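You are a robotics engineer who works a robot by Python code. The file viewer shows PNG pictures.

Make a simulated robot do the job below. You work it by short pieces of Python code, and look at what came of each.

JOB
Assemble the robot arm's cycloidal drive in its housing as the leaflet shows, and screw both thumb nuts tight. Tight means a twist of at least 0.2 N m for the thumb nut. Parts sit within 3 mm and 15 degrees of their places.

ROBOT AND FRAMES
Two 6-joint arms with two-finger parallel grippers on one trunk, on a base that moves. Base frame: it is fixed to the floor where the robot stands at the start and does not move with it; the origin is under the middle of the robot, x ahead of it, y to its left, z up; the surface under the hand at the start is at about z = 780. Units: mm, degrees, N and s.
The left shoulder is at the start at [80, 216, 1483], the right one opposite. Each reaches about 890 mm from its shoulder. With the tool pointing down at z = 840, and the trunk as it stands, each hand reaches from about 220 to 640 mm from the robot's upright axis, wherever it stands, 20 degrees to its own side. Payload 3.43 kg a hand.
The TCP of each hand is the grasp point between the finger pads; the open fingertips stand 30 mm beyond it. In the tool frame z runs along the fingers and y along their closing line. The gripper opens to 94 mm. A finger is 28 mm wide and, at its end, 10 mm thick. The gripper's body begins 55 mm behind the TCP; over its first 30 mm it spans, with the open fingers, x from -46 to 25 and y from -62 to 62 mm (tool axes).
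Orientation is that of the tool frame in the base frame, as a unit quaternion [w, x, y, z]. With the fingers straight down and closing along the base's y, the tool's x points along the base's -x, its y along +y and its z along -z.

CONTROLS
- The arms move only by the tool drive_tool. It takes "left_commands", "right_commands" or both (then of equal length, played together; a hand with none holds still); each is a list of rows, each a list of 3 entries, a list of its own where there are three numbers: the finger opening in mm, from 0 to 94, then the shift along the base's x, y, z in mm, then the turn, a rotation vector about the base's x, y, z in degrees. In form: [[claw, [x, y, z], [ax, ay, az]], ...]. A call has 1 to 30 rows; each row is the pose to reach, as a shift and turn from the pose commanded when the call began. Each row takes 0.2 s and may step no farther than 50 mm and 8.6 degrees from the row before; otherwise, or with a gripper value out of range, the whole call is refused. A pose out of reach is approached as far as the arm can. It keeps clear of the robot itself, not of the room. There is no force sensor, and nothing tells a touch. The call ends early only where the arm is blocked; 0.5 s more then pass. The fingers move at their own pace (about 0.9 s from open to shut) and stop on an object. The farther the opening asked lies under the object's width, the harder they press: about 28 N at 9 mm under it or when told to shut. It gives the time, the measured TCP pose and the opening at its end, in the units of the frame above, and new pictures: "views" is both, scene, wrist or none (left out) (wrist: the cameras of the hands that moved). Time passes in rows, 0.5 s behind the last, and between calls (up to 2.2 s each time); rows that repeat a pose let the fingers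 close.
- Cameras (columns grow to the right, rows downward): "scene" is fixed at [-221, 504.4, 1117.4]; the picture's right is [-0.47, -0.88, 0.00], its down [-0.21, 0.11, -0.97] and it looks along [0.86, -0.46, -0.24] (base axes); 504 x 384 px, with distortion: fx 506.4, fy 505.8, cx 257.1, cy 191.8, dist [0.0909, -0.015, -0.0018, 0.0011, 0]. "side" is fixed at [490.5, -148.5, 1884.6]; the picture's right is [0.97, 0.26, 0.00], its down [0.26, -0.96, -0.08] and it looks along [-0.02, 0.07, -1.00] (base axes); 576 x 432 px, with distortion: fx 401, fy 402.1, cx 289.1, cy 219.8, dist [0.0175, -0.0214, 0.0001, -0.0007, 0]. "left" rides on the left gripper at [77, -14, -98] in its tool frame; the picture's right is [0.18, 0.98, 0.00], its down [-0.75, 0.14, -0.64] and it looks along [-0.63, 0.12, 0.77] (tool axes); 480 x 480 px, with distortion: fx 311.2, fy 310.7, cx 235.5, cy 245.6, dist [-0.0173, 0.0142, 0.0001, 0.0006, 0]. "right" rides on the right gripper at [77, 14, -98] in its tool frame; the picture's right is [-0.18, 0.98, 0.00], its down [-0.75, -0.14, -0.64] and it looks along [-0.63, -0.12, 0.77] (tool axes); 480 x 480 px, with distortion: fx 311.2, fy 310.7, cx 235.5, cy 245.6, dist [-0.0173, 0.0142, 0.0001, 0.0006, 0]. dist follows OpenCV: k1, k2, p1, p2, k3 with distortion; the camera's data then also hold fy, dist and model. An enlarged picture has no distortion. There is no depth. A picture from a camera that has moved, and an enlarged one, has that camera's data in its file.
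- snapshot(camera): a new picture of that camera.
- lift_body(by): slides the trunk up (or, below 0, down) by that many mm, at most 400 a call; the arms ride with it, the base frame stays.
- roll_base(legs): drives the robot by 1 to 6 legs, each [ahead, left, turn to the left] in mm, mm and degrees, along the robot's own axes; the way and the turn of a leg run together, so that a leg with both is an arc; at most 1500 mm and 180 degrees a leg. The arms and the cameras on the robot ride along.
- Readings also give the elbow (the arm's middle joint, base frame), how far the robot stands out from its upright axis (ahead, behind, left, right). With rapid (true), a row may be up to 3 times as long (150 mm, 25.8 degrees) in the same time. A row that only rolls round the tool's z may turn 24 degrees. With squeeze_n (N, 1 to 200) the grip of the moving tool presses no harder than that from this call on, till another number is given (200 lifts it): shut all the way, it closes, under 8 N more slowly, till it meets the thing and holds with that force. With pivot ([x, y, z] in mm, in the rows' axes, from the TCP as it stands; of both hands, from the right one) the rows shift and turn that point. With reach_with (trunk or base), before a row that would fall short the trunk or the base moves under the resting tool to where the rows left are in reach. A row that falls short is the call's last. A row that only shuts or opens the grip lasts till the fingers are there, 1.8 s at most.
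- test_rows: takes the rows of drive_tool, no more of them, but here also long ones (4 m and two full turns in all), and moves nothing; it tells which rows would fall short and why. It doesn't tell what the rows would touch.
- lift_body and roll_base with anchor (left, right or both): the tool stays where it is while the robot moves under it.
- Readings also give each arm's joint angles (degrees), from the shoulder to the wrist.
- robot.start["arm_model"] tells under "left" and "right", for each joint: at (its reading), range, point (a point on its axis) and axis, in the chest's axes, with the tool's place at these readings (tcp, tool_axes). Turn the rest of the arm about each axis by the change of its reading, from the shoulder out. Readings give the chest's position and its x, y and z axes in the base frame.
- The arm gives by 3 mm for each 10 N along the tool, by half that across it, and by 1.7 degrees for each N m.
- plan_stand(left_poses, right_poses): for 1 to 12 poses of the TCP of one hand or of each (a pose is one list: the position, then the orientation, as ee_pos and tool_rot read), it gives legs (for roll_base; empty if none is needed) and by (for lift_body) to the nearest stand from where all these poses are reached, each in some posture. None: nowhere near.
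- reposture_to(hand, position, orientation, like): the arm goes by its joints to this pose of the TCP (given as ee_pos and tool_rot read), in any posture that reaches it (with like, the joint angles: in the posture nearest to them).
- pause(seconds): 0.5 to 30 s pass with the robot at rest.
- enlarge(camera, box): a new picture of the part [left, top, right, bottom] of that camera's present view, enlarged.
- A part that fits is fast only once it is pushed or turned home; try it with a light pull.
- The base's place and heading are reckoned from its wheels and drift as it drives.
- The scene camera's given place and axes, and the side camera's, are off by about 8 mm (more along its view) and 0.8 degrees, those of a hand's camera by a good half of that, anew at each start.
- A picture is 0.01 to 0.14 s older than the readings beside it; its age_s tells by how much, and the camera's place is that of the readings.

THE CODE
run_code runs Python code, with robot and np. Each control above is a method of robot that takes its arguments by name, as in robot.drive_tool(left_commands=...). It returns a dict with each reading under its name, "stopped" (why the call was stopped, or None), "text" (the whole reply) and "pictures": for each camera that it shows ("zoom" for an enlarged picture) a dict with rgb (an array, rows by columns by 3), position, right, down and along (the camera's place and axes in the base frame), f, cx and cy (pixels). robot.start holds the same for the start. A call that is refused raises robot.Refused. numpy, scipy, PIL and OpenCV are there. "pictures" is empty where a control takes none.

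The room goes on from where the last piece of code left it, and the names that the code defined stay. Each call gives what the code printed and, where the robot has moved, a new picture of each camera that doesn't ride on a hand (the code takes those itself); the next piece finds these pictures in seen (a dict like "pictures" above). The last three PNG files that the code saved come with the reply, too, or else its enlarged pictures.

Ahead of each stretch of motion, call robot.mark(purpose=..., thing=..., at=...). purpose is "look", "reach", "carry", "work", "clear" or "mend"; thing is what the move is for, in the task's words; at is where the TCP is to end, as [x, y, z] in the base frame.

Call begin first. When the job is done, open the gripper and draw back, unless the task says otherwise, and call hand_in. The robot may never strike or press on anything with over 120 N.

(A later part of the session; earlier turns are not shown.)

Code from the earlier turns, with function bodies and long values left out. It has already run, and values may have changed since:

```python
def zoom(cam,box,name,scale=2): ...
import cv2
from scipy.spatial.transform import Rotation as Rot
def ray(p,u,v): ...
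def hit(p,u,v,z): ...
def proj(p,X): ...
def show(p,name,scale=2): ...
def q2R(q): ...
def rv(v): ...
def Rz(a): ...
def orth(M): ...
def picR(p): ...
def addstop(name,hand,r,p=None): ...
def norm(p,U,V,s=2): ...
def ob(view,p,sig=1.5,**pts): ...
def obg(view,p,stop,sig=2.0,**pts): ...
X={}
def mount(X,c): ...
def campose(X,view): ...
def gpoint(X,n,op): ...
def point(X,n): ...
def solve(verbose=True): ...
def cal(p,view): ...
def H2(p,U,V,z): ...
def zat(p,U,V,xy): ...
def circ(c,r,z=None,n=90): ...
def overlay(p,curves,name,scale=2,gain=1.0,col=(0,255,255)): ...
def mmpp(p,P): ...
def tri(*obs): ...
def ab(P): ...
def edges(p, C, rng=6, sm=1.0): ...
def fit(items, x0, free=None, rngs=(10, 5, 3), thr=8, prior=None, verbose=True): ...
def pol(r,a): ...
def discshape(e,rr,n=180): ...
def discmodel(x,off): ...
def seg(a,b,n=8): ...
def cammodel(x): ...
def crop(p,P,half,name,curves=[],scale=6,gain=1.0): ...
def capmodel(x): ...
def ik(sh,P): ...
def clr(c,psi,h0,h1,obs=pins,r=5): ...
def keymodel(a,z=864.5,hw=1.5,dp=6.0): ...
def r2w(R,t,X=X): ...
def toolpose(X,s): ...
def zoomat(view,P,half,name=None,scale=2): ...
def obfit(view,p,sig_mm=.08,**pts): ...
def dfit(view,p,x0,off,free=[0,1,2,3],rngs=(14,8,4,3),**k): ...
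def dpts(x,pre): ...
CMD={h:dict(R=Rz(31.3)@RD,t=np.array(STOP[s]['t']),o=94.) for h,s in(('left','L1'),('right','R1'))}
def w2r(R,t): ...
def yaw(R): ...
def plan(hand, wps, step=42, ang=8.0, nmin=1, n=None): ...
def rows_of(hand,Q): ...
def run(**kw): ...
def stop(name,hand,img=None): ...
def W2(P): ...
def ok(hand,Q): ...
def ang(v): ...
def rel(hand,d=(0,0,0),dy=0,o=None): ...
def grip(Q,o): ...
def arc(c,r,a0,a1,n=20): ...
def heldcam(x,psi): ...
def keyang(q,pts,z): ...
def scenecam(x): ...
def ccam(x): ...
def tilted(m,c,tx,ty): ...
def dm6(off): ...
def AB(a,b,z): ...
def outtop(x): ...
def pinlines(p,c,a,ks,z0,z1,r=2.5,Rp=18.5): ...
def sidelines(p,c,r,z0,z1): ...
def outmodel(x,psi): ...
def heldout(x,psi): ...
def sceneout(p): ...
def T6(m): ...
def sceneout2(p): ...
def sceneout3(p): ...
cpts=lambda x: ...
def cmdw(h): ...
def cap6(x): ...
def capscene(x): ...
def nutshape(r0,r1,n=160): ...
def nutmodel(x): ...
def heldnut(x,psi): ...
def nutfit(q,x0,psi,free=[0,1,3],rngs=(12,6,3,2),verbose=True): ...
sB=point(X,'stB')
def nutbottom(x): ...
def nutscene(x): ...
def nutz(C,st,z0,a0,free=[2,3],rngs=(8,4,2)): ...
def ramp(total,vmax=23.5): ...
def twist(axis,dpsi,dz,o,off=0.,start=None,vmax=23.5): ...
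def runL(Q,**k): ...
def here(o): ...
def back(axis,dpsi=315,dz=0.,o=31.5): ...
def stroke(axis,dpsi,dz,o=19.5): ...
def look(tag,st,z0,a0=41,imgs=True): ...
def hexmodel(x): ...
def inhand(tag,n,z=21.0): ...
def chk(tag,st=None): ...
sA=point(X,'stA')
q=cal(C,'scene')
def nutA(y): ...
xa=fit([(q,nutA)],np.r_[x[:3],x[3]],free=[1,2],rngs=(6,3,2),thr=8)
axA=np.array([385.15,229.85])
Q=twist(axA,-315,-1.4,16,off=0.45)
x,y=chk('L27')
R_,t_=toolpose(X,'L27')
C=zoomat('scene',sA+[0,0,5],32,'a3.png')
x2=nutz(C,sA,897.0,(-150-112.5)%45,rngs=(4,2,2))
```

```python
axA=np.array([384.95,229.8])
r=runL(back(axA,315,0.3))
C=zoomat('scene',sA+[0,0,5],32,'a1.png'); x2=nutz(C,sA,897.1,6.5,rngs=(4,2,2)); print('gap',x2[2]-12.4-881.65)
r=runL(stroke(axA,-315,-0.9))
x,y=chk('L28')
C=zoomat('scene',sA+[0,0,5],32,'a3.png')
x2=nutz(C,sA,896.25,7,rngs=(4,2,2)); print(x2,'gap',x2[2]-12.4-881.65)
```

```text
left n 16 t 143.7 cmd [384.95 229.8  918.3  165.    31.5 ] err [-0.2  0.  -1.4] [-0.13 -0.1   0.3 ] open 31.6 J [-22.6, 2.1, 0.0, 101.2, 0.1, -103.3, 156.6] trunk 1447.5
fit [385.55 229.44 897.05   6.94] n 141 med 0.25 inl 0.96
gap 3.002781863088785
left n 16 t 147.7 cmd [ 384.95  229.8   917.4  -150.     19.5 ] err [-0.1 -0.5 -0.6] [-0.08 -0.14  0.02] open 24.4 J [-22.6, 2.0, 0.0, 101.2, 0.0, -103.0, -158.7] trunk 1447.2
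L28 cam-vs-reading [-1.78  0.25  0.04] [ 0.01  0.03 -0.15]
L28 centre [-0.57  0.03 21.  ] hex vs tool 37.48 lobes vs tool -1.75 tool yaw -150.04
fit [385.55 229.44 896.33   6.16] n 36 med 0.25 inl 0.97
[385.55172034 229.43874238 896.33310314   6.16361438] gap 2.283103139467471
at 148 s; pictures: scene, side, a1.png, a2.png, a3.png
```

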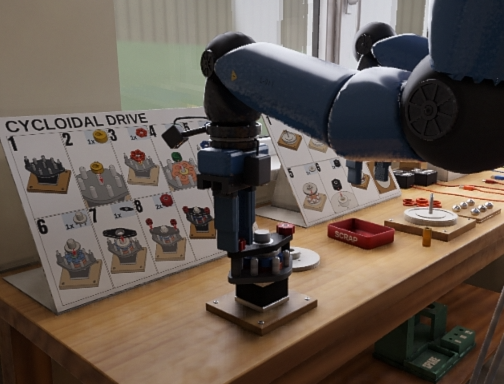

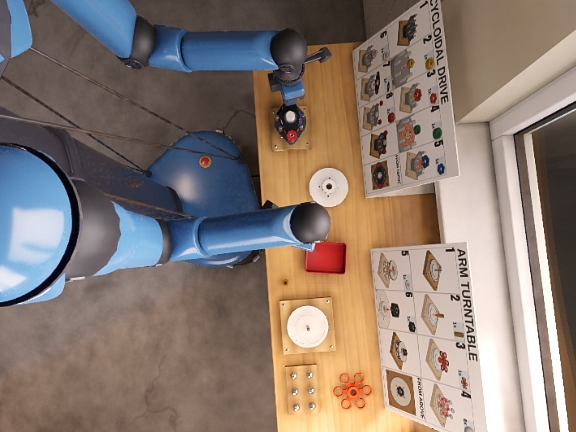

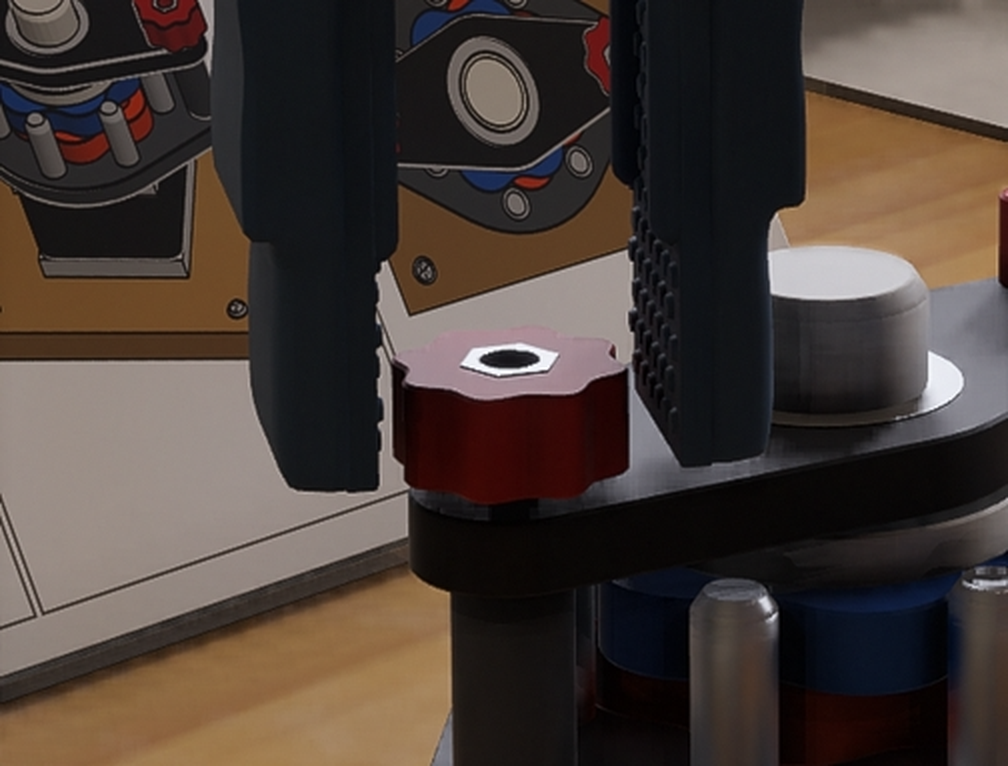

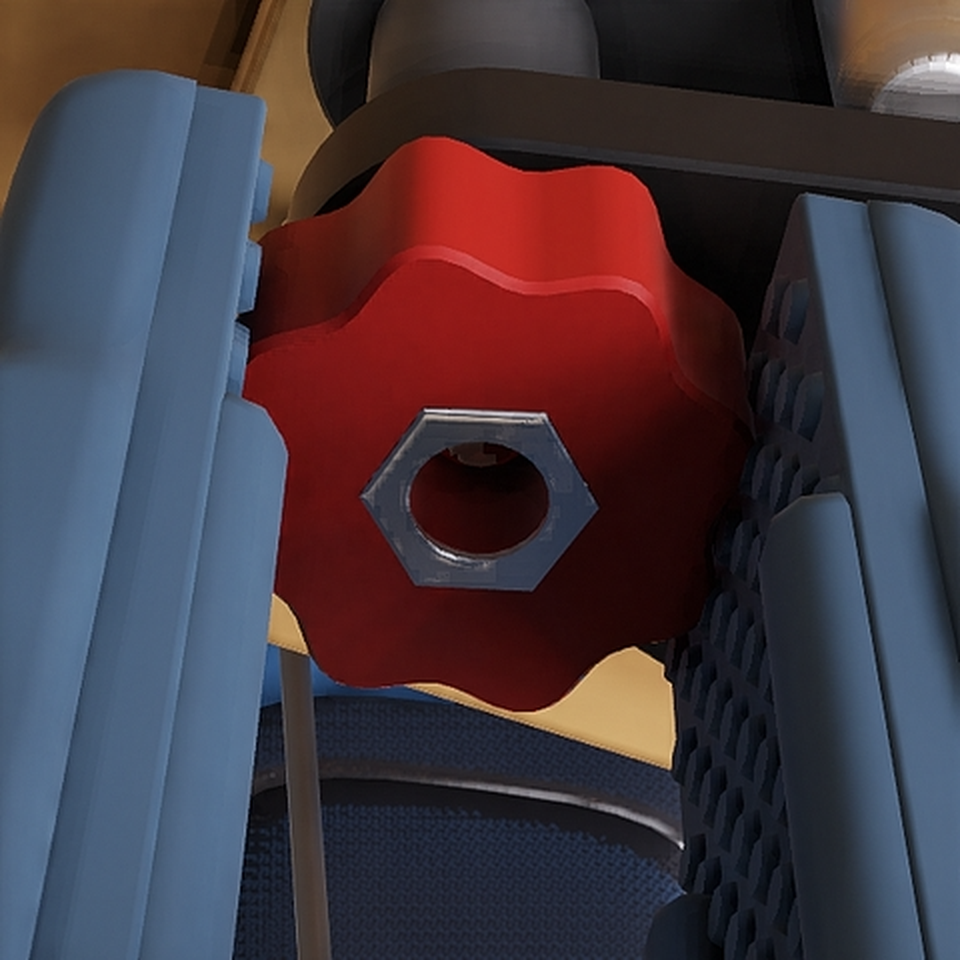

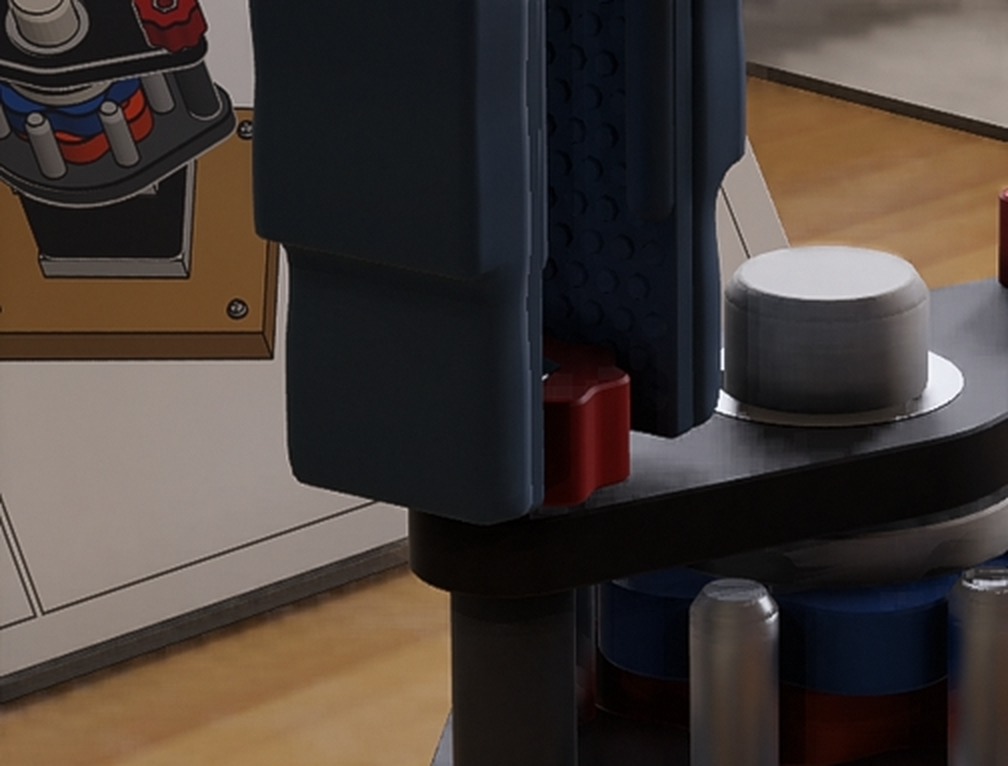

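```python
for i in range(2):
    r=runL(back(axA,315,0.5 if i==0 else 0.1))
    C=zoomat('scene',sA+[0,0,5],32,'a1.png'); x2=nutz(C,sA,896.2-.875*i,6.5,rngs=(4,2,2)); print('gap',x2[2]-12.4-881.65)
    r=runL(stroke(axA,-315,-0.9))
    x,y=chk('L%d'%(29+i))
C=zoomat('scene',sA+[0,0,5],32,'a3.png')
x2=nutz(C,sA,894.45,7,rngs=(4,2,2)); print(x2,'gap',x2[2]-12.4-881.65)
```

```text
left n 16 t 151.8 cmd [384.95 229.8  917.9  165.    31.5 ] err [ 0.2 -0.2 -0.9] [-0.24 -0.08  0.3 ] open 31.3 J [-22.5, 2.1, 0.0, 101.0, 0.1, -103.0, 156.6] trunk 1447.8
fit [385.55 229.44 896.17   6.92] n 136 med 0.25 inl 0.95
gap 2.1183460661461595
left n 16 t 155.8 cmd [ 384.95  229.8   917.   -150.     19.5 ] err [ 0.2 -0.4 -0.2] [ 0.03 -0.11 -0.23] open 23.9 J [-22.7, 2.0, 0.0, 101.0, -0.1, -103.0, -158.8] trunk 1447.9
L29 cam-vs-reading [-1.23  0.54 -0.57] [-0.04  0.04  0.02]
L29 centre [-0.19 -0.06 21.  ] hex vs tool 22.08 lobes vs tool -0.79 tool yaw -150.21
left n 16 t 159.9 cmd [384.95 229.8  917.1  165.    31.5 ] err [-0.1 -0.5 -0.5] [-0.11  0.01  0.07] open 31.3 J [-22.5, 2.1, 0.0, 101.0, 0.1, -103.0, 156.5] trunk 1447.8
fit [385.55 229.44 895.29   6.83] n 145 med 0.25 inl 0.92
gap 1.2449377461985023
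left n 16 t 163.9 cmd [ 384.95  229.8   916.2  -150.     19.5 ] err [ 0.4  1.  -0.7] [ 0.14 -0.08 -0.09] open 24.0 J [-22.6, 1.9, 0.0, 100.9, -0.1, -102.7, -158.7] trunk 1447.9
L30 cam-vs-reading [-3.16 -1.32  0.36] [-0.11 -0.03 -0.01]
L30 centre [-0.35  0.08 21.  ] hex vs tool 6.94 lobes vs tool -2.26 tool yaw -150.08
fit [385.55 229.44 894.54   6.  ] n 35 med 0.25 inl 0.94
[385.55172034 229.43874238 894.5383467    5.99623788] gap 0.4883467038797562
at 164 s; pictures: scene, side, a1.png, a2.png, a3.png
```

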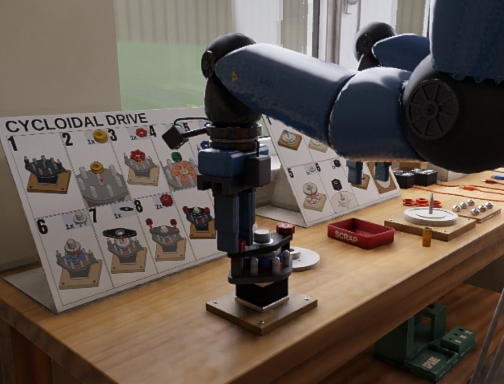

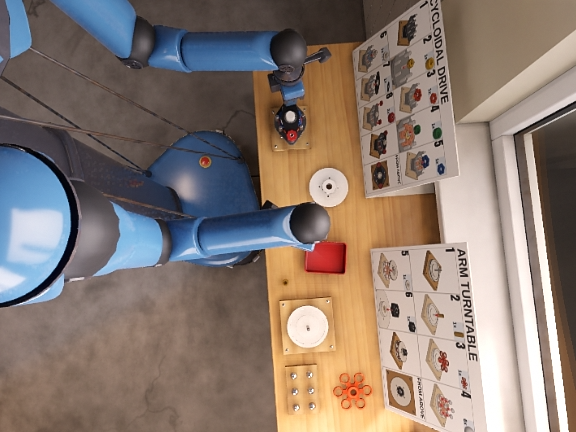

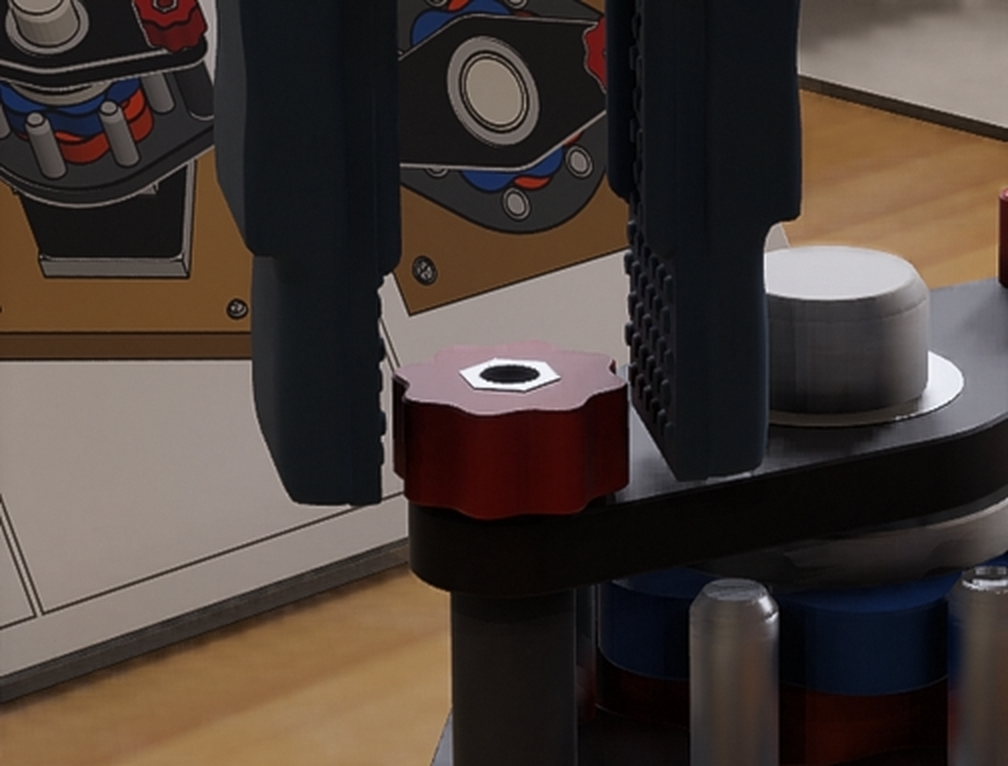

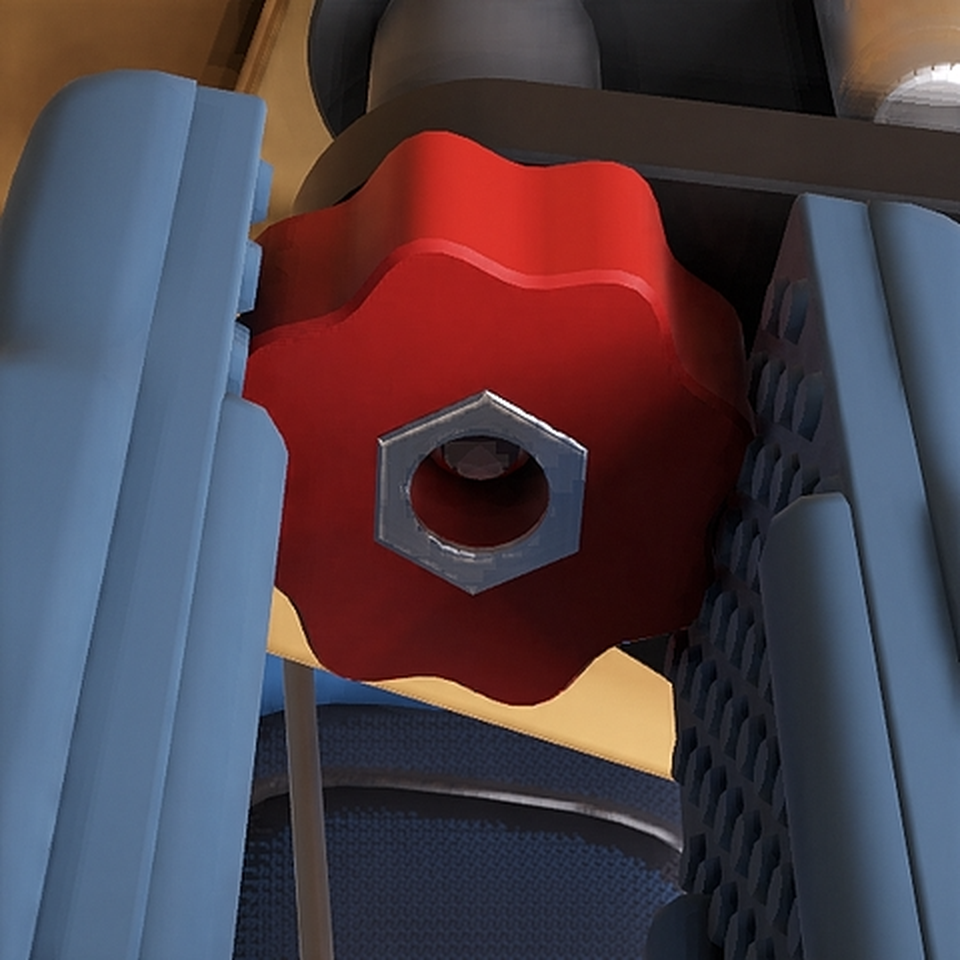

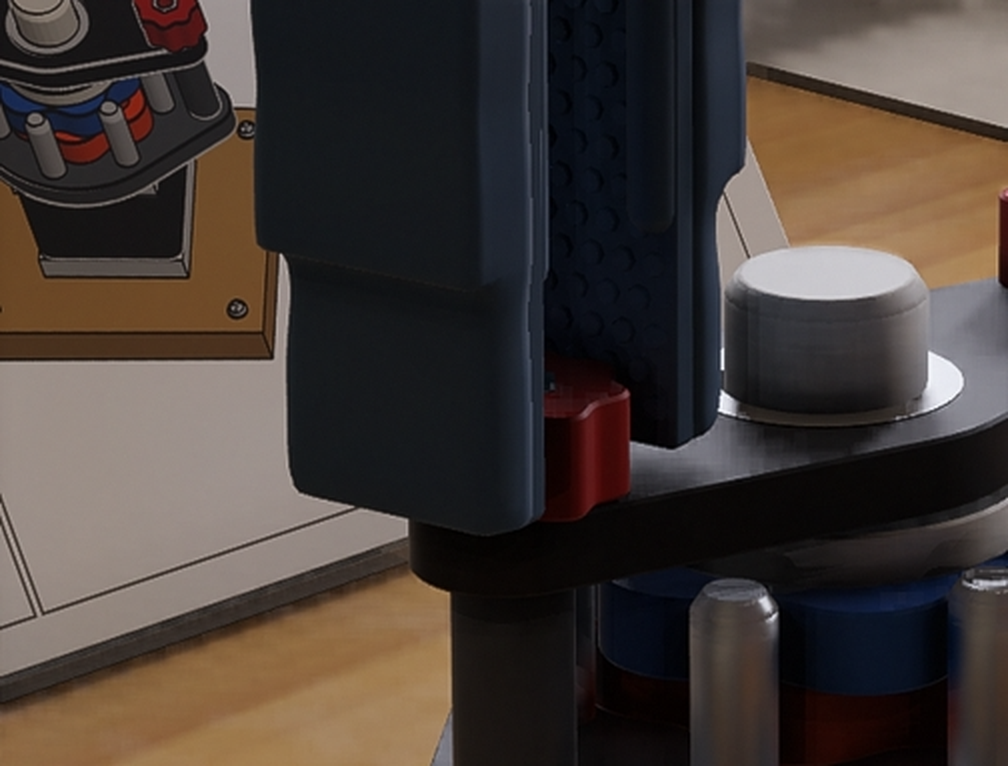

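```python
r=runL(back(axA,315,0.0))
C=zoomat('scene',sA+[0,0,5],32,'a1.png'); x2=nutz(C,sA,894.4,6.5,rngs=(4,2,2)); print('gap',x2[2]-12.4-881.65)
r=runL(stroke(axA,-225,-0.6,o=13))
x,y=chk('L31'); print(yaw(q2R(r['left_tool_rot'])))
```

```text
left n 16 t 168.0 cmd [384.95 229.8  916.2  165.    31.5 ] err [-0.1 -1.   0.8] [-0.1   0.13  0.3 ] open 31.2 J [-22.6, 2.1, 0.0, 100.9, 0.1, -103.1, 156.5] trunk 1447.8
fit [385.55 229.44 894.4    6.9 ] n 160 med 0.26 inl 0.93
gap 0.3539775847658575
left n 12 t 171.2 cmd [384.95 229.8  915.6  -60.    13.  ] err [-0.1  0.6 -0.2] [0.   0.   0.41] open 23.9 J [-22.6, 2.0, 0.0, 100.9, 0.0, -102.8, -68.2] trunk 1447.8
L31 cam-vs-reading [-2.64  0.36 -0.25] [ 0.05 -0.11  0.06]
L31 centre [ 0.22 -0.06 21.  ] hex vs tool 52.91 lobes vs tool -0.15 tool yaw -59.54
-59.5892344083322
at 171 s; pictures: scene, side, a1.png, a2.png
```

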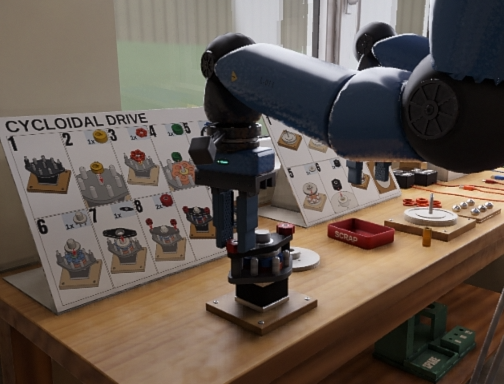

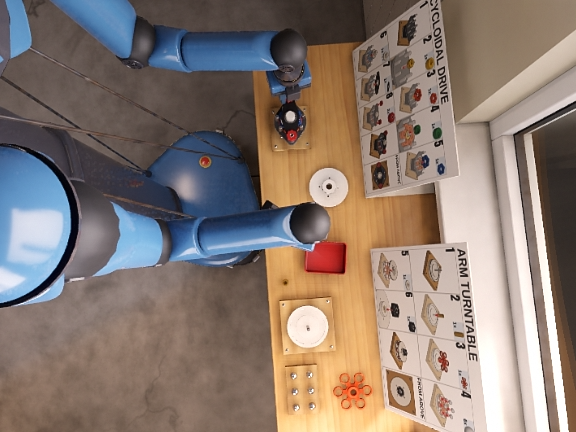

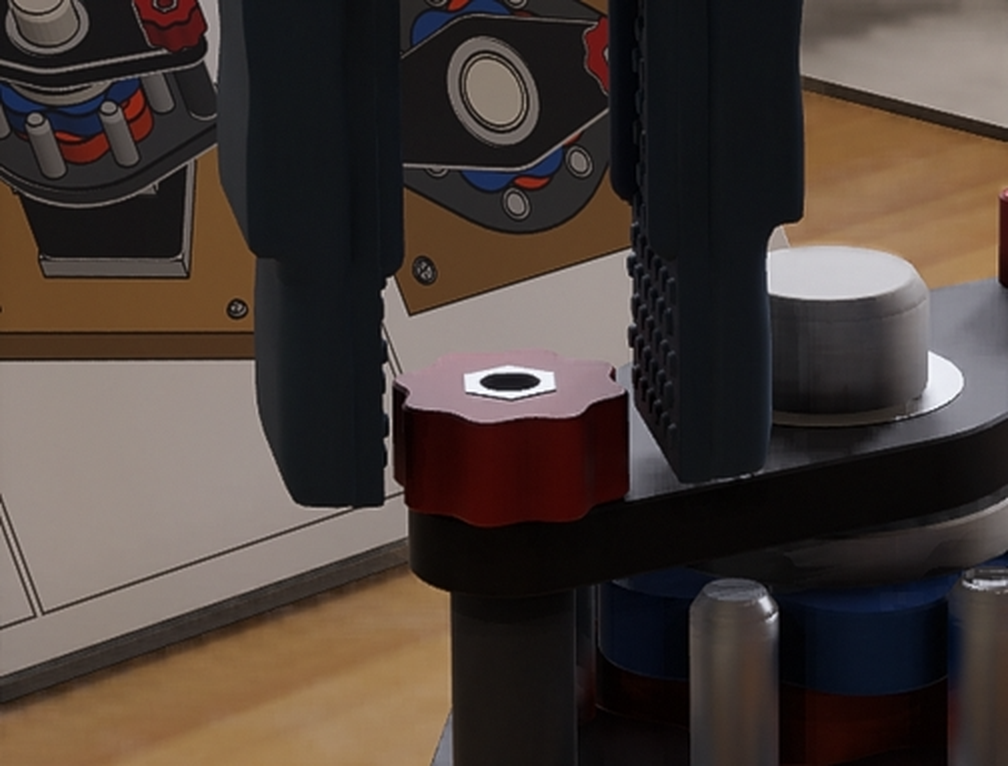

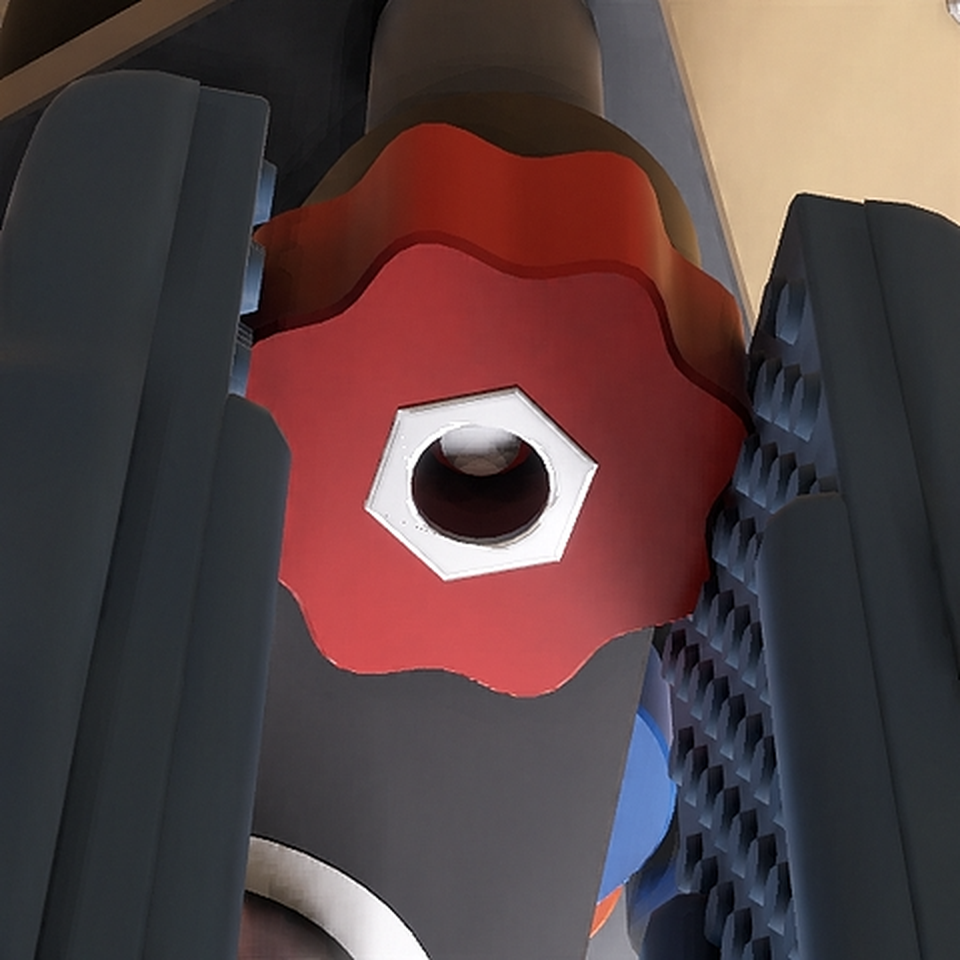

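```python
r=runL(twist(axA,-40,-0.1,13))
x,y=chk('L32'); print(yaw(q2R(r['left_tool_rot'])))
```

```text
left n 2 t 172.0 cmd [ 384.95  229.8   915.5  -100.     13.  ] err [ 0.1  0.6 -0.2] [0.   0.   0.59] open 24.0 J [-22.6, 2.0, 0.0, 100.8, 0.0, -102.8, -108.0] trunk 1447.9
L32 cam-vs-reading [-2.37  0.05  1.19] [-0.14 -0.04  0.05]
L32 centre [ 0.29 -0.05 21.  ] hex vs tool 54.89 lobes vs tool 0.72 tool yaw -99.37
-99.40620758344171
at 172 s; pictures: scene, side, a2.png
```

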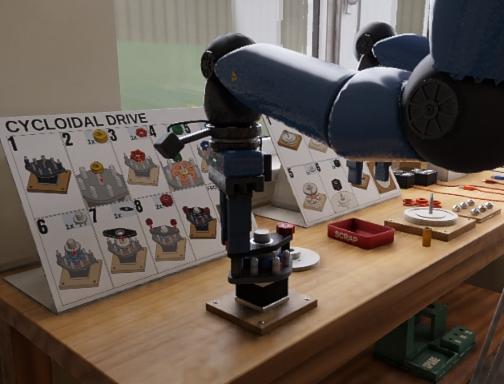

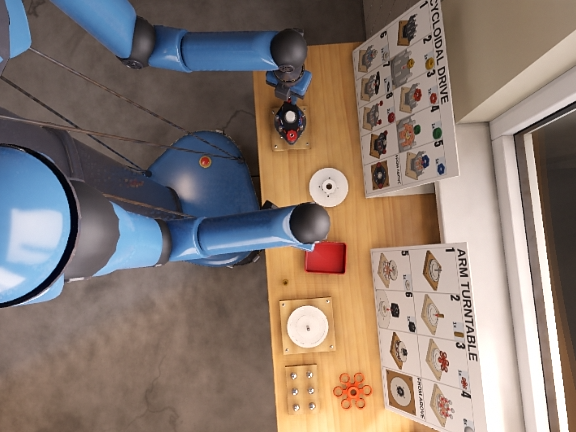

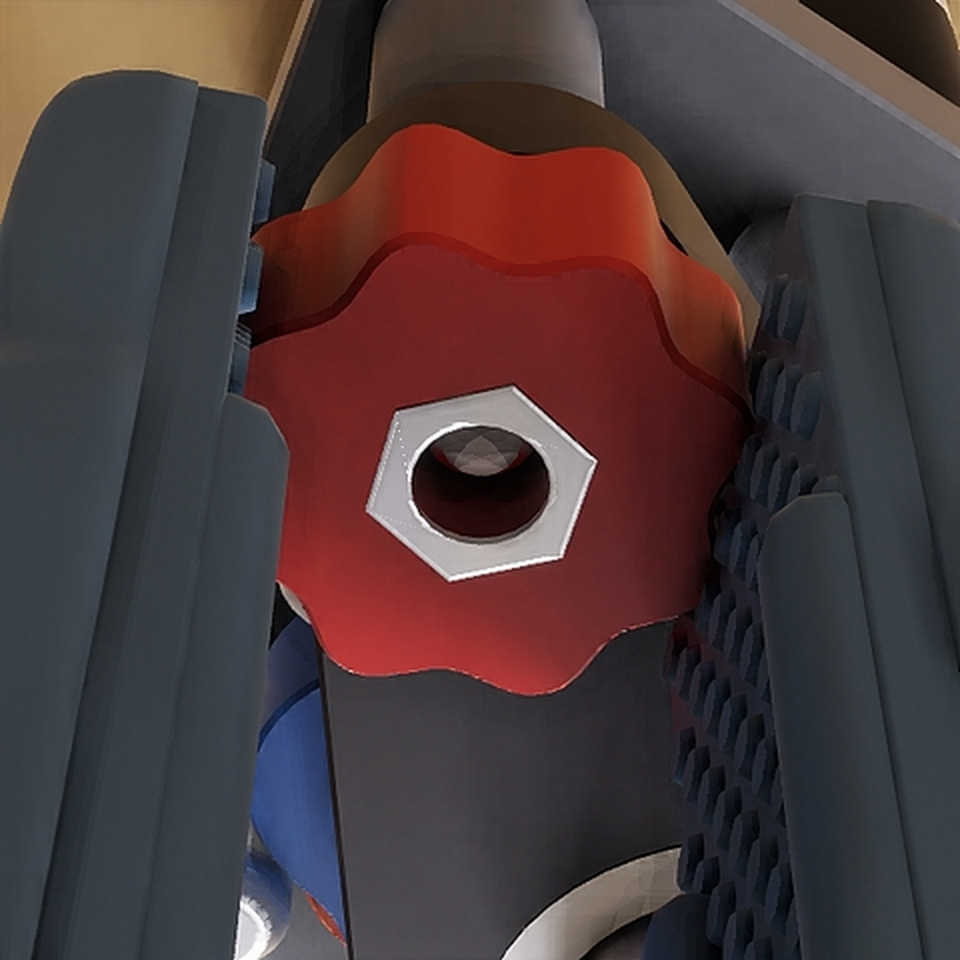

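```python
p=CMD['left']['t'].copy()
r=runL(np.array([np.r_[p-[0,0,.03],-110,13],np.r_[p-[0,0,.05],-120,13]]))
x,y=chk('L33'); print(yaw(q2R(r['left_tool_rot'])))
```

```text
left n 2 t 172.8 cmd [ 384.95  229.8   915.45 -120.     13.  ] err [ 0.2  0.7 -0.2] [ 0.16 -0.04  0.51] open 24.3 J [-22.5, 2.0, 0.0, 100.8, 0.0, -102.8, -128.1] trunk 1447.8
L33 cam-vs-reading [-3.14 -0.06 -0.35] [-0.2   0.01 -0.03]
L33 centre [ 0.05 -0.03 21.  ] hex vs tool 58.49 lobes vs tool 4.39 tool yaw -119.49
-119.48718204934643
at 173 s; pictures: scene, side, a2.png
```

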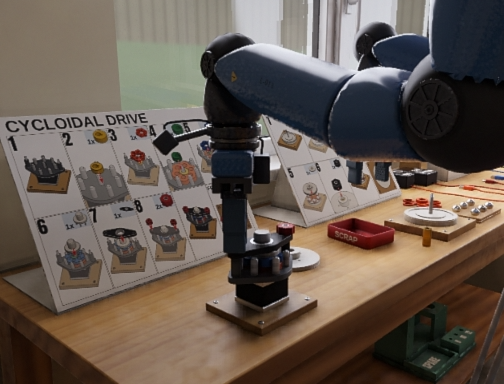

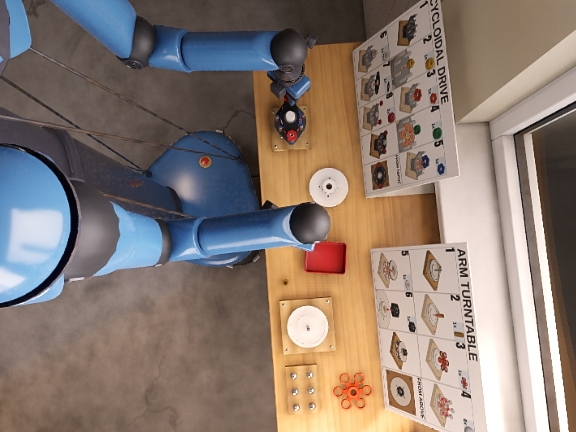

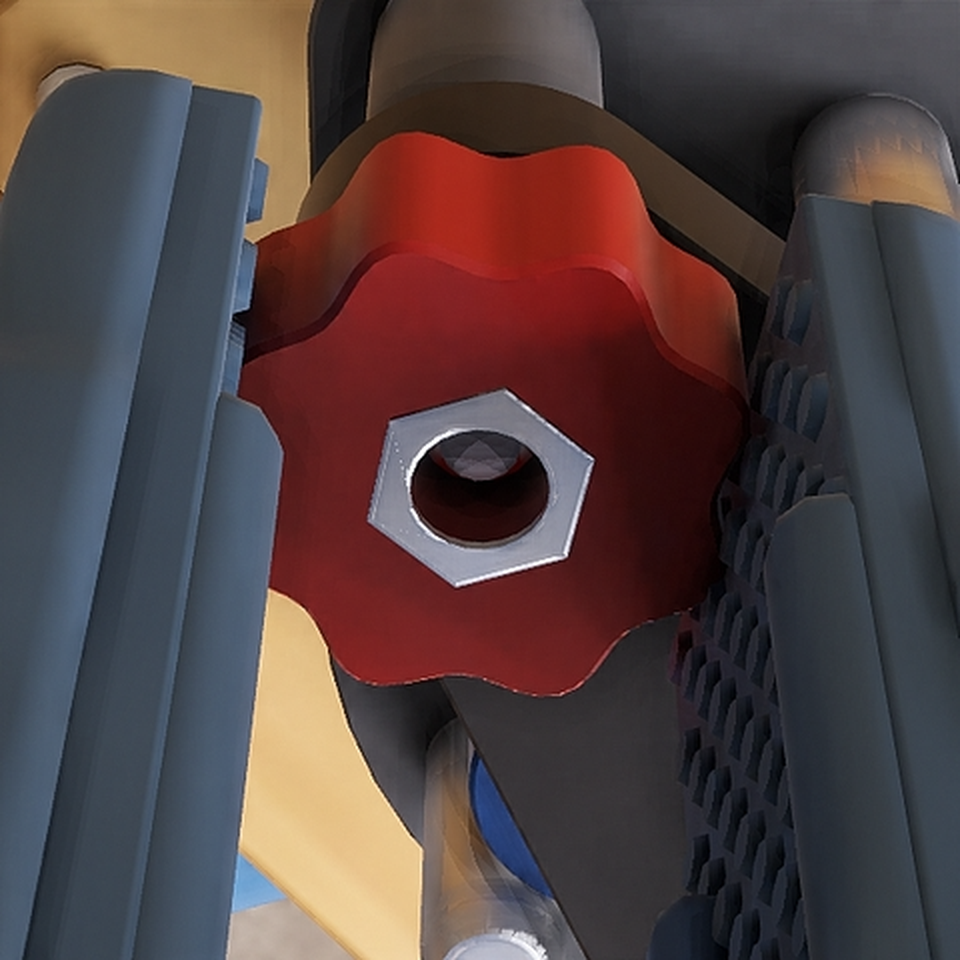

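```python
A0=robot.snapshot(camera='left')['pictures']['left']
robot.mark(purpose='clear',thing='second thumb nut',at=[345,265,1010])
r=runL(np.array([here(36)]))
A1=robot.snapshot(camera='left')['pictures']['left']
g0=cv2.cvtColor(A0['rgb'],cv2.COLOR_RGB2GRAY); g1=cv2.cvtColor(A1['rgb'],cv2.COLOR_RGB2GRAY)
P0_=cv2.goodFeaturesToTrack(g0,600,0.01,5); P1_,st_,_=cv2.calcOpticalFlowPyrLK(g0,g1,P0_,None,winSize=(15,15),maxLevel=2)
im=cv2.resize(A0['rgb'],None,fx=2,fy=2)
for a,b in zip(P0_[:,0],P1_[:,0]):
    cv2.line(im,tuple((2*a).astype(int)),tuple((2*a+10*(b-a)).astype(int)),(0,255,0),1); cv2.circle(im,tuple((2*a).astype(int)),2,(255,0,0),-1)
from PIL import Image
Image.fromarray(im).save('a1.png')
n=zoomat('scene',sA+[0,0,5],32,'a3.png'); x2=nutz(n,sA,893.8,(-120+6-112.5)%45,rngs=(4,2,2)); print('gap',x2[2]-12.4-881.65)
```

```text
left n 1 t 173.7 cmd [ 384.95  229.8   915.45 -120.     36.  ] err [-1.1  0.3 -2.1] [-0.06  0.1   0.  ] open 36.5 J [-22.5, 2.0, 0.0, 100.6, 0.0, -102.6, -128.7] trunk 1447.8
fit [385.55 229.44 894.01  43.18] n 10 med 0.61 inl 0.7
gap -0.044929324261488546
at 174 s; pictures: scene, side, a1.png, a3.png
```

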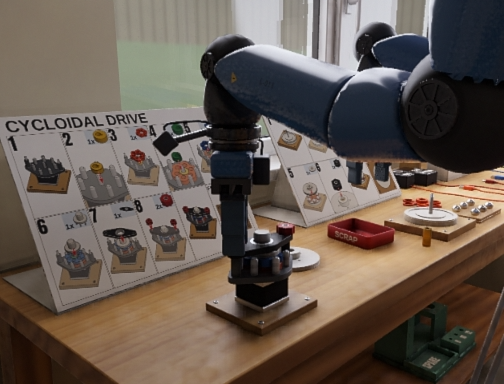

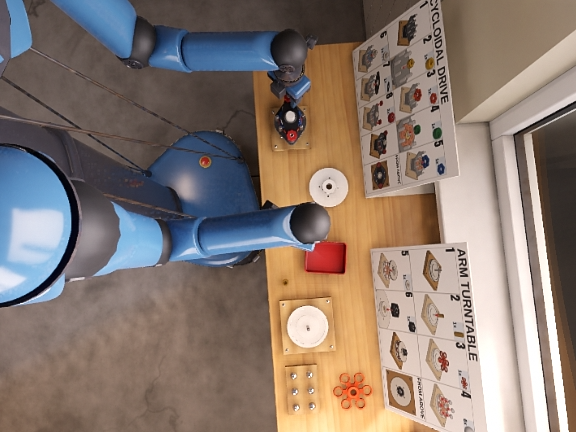

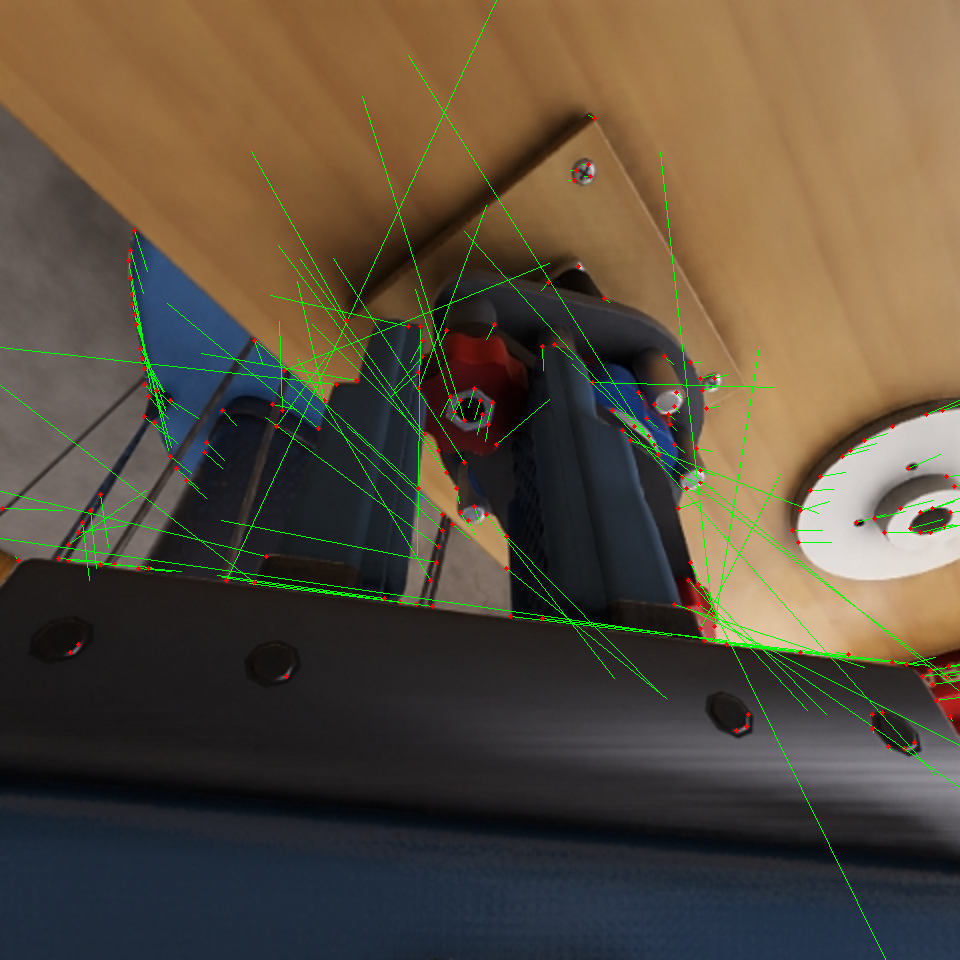

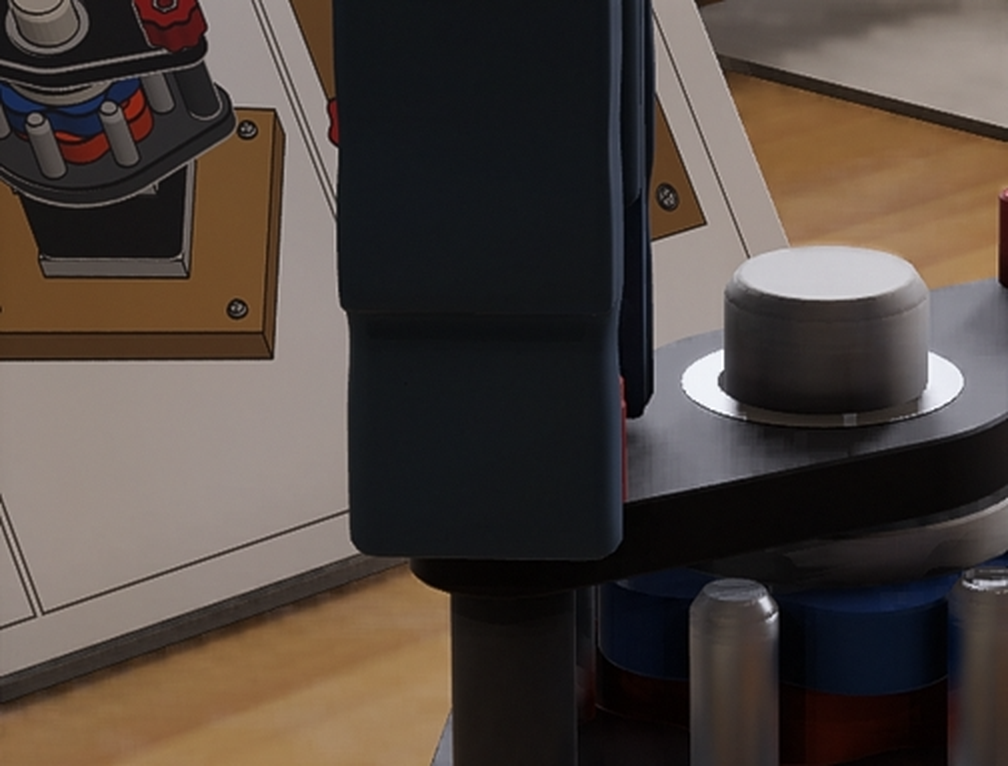

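```python
q0=cal(A0,'L33')
from scipy.optimize import least_squares
a=P0_[:,0]; b=P1_[:,0]; U=2*a
def inb(x0,y0,x1,y1): return (U[:,0]>x0)&(U[:,0]<x1)&(U[:,1]>y0)&(U[:,1]<y1)
groups=[(inb(565,155,605,190),792),(inb(697,370,725,395),792),(inb(850,455,960,540),790),(inb(120,220,200,490),250),(inb(450,385,495,430),894),(inb(462,505,490,525),872),(inb(580,108,600,125),791)]
idx=np.concatenate([np.where(m)[0] for m,z in groups]); zs=np.concatenate([[z]*m.sum() for m,z in groups])
Pw=np.array([hit(q0,u,v,z) for (u,v),z in zip(a[idx],zs)])
Rc=np.array([q0['right'],q0['down'],q0['along']]); cpos=np.array(q0['position']); T0=toolpose(X,'L33')[1]
def pr(p):
    Rd=Rot.from_rotvec(np.radians(p[:3])).as_matrix(); c=T0+Rd@(cpos-T0)+p[3:]; v=(Pw-c)@(Rc@Rd.T).T; return 311.2*v[:,:2]/v[:,2:]
res=least_squares(lambda p:((pr(p)-pr(np.zeros(6)))-(b-a)[idx]).ravel(),np.zeros(6),loss='cauchy',f_scale=.15)
print(len(idx),res.x.round(2),np.median(np.abs(res.fun)).round(3),'twist N m',round(-res.x[2]/1.7,2))
```

```text
53 [ 0.01 -0.01 -0.74  0.24  0.07 -1.39] 0.142 twist N m 0.43
at 174 s; pictures: none, as the robot has not moved
```

```python
p=CMD['left']['t'].copy()
Q=plan('left',[(p+[-1,1,30],-119,40),(np.array([350,275,1000.]),-95,50)],step=34); print(Q.round(1)); ok('left',Q)
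robot.mark(purpose='clear',thing='second thumb nut',at=[350,275,1000])
r=runL(Q)
C=zoomat('scene',np.array([402,181,862.]),75,'a1.png')
S=zoomat('side',np.array([402,181,880.]),95,'a2.png')
for st,z in((sA,894),(sB,894)):
    n=zoomat('scene',st+[0,0,0],26,None)
    best=None
    for a0 in range(0,45,9):
        x2=fit([(cal(n,'scene'),nutscene)],np.r_[st[:2],z,a0],free=[2,3],rngs=(4,2,2),thr=8,verbose=False)
        sc=edges(cal(n,'scene'),nutscene(x2)[0],2)[2].sum()
        if best is None or sc>best[0]: best=(sc,x2)
    print(best[1].round(2),'gap',round(best[1][2]-12.4-881.65,2))
Lf=zoom('scene',[0,100,260,320],'a3.png')
```

```text
[[ 384.6  230.2  933.4 -119.6   38.3]
 [ 383.2  231.7  952.5 -118.3   41.1]
 [ 378.1  238.1  970.7 -114.6   44. ]
 [ 369.2  249.7  986.  -108.4   46.7]
 [ 358.8  263.4  995.8 -101.1   48.7]
 [ 350.   275.  1000.   -95.    50. ]]
left hand would fall short: row 5, 6 (row 5: joint 5 at its end (1 is at the shoulder); short by 21.0 mm and 7.0 degrees; the last pose is in reach with the trunk moved by 50.0 mm; with reach_with the robot looks for a place from which the rows are in reach)
left n 6 t 175.5 cmd [ 350.  275. 1000.  -95.   50.] err [ 16.7 -25.4 -15. ] [  0.16  -0.01 -12.98] open 51.9 J [-19.1, 2.3, 0.0, 113.2, -0.2, -115.3, -120.2] trunk 1447.8
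[385.55 229.44 893.76  42.94] gap -0.29
[419.22 133.12 893.81  12.66] gap -0.24
at 176 s; pictures: scene, side, a1.png, a2.png, a3.png
```

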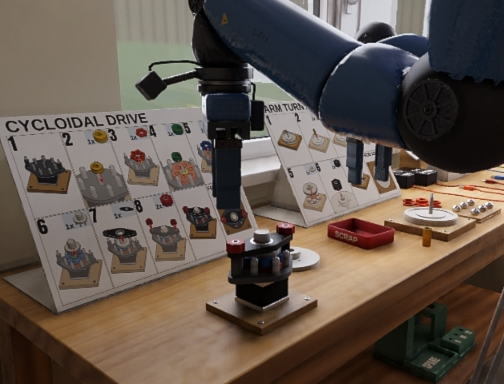

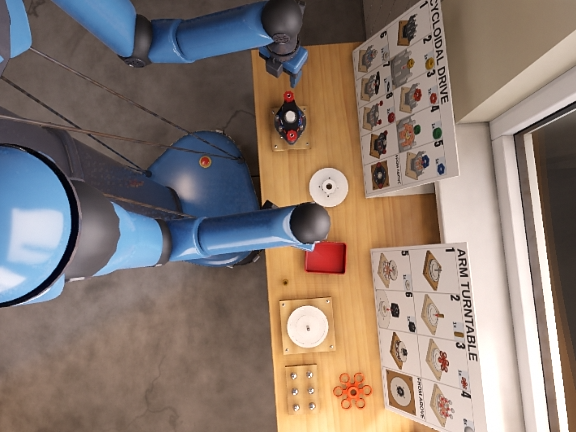

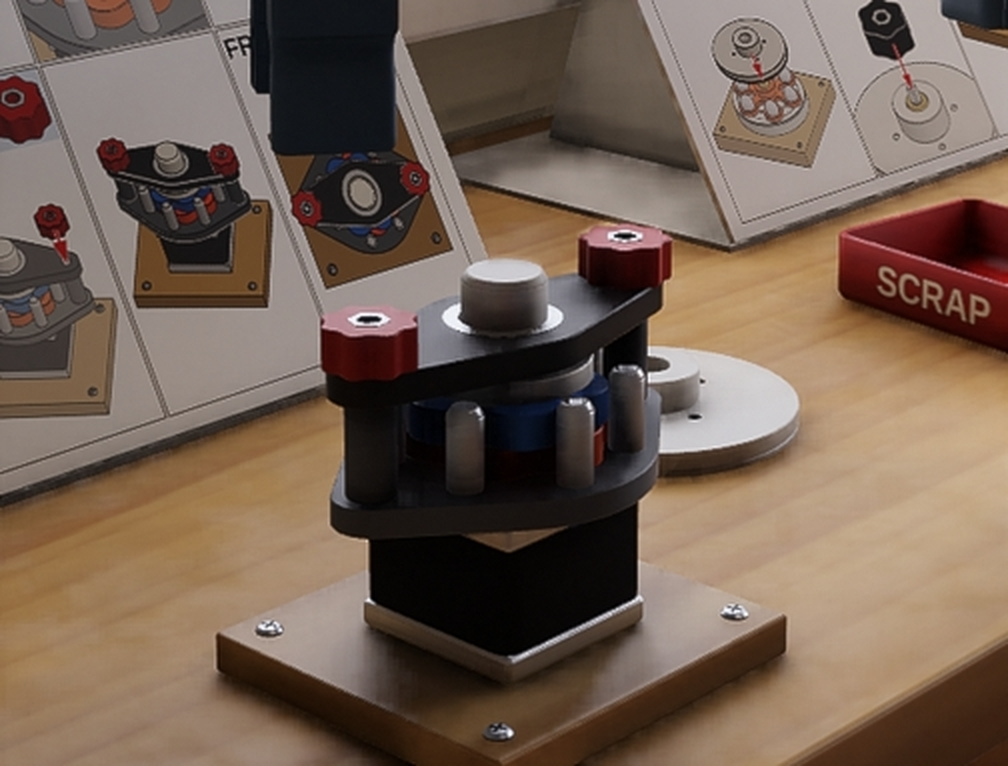

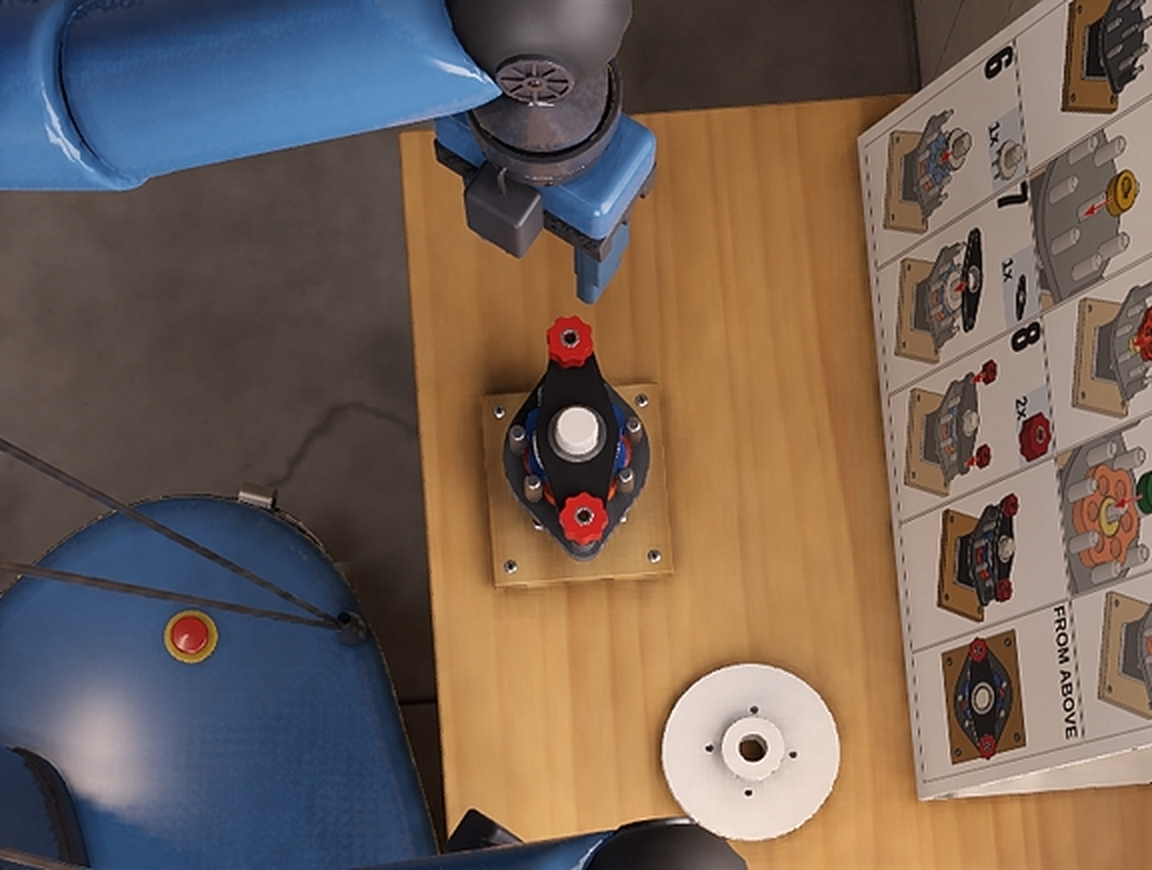

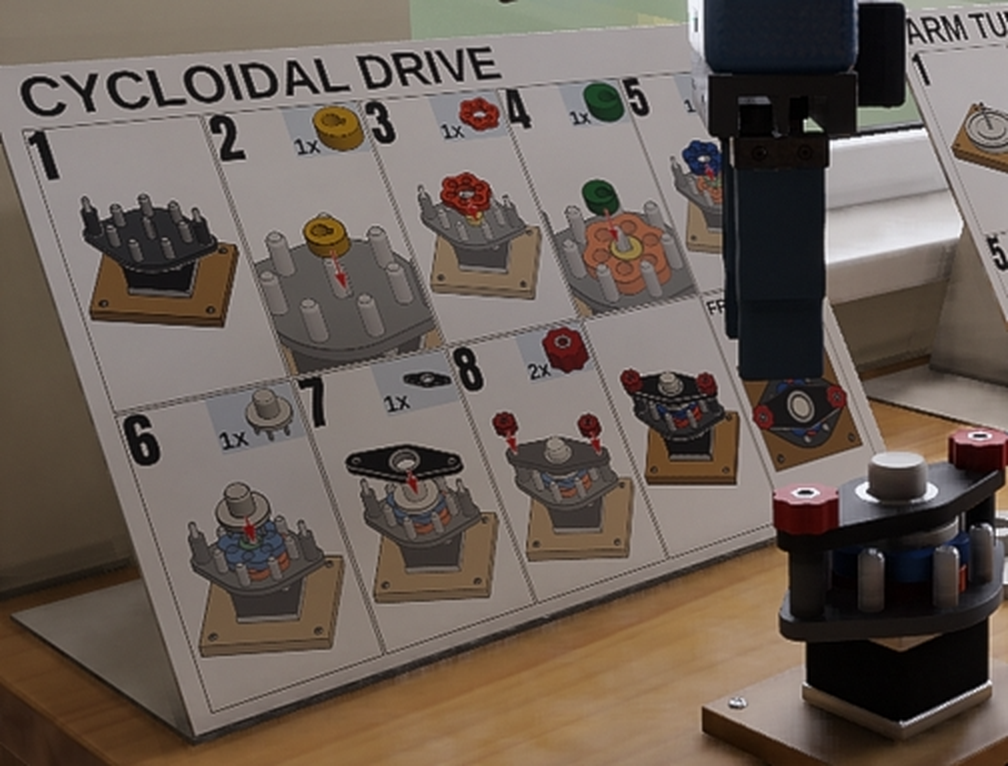

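Request:
hand_in()

```text
Handed in.
```

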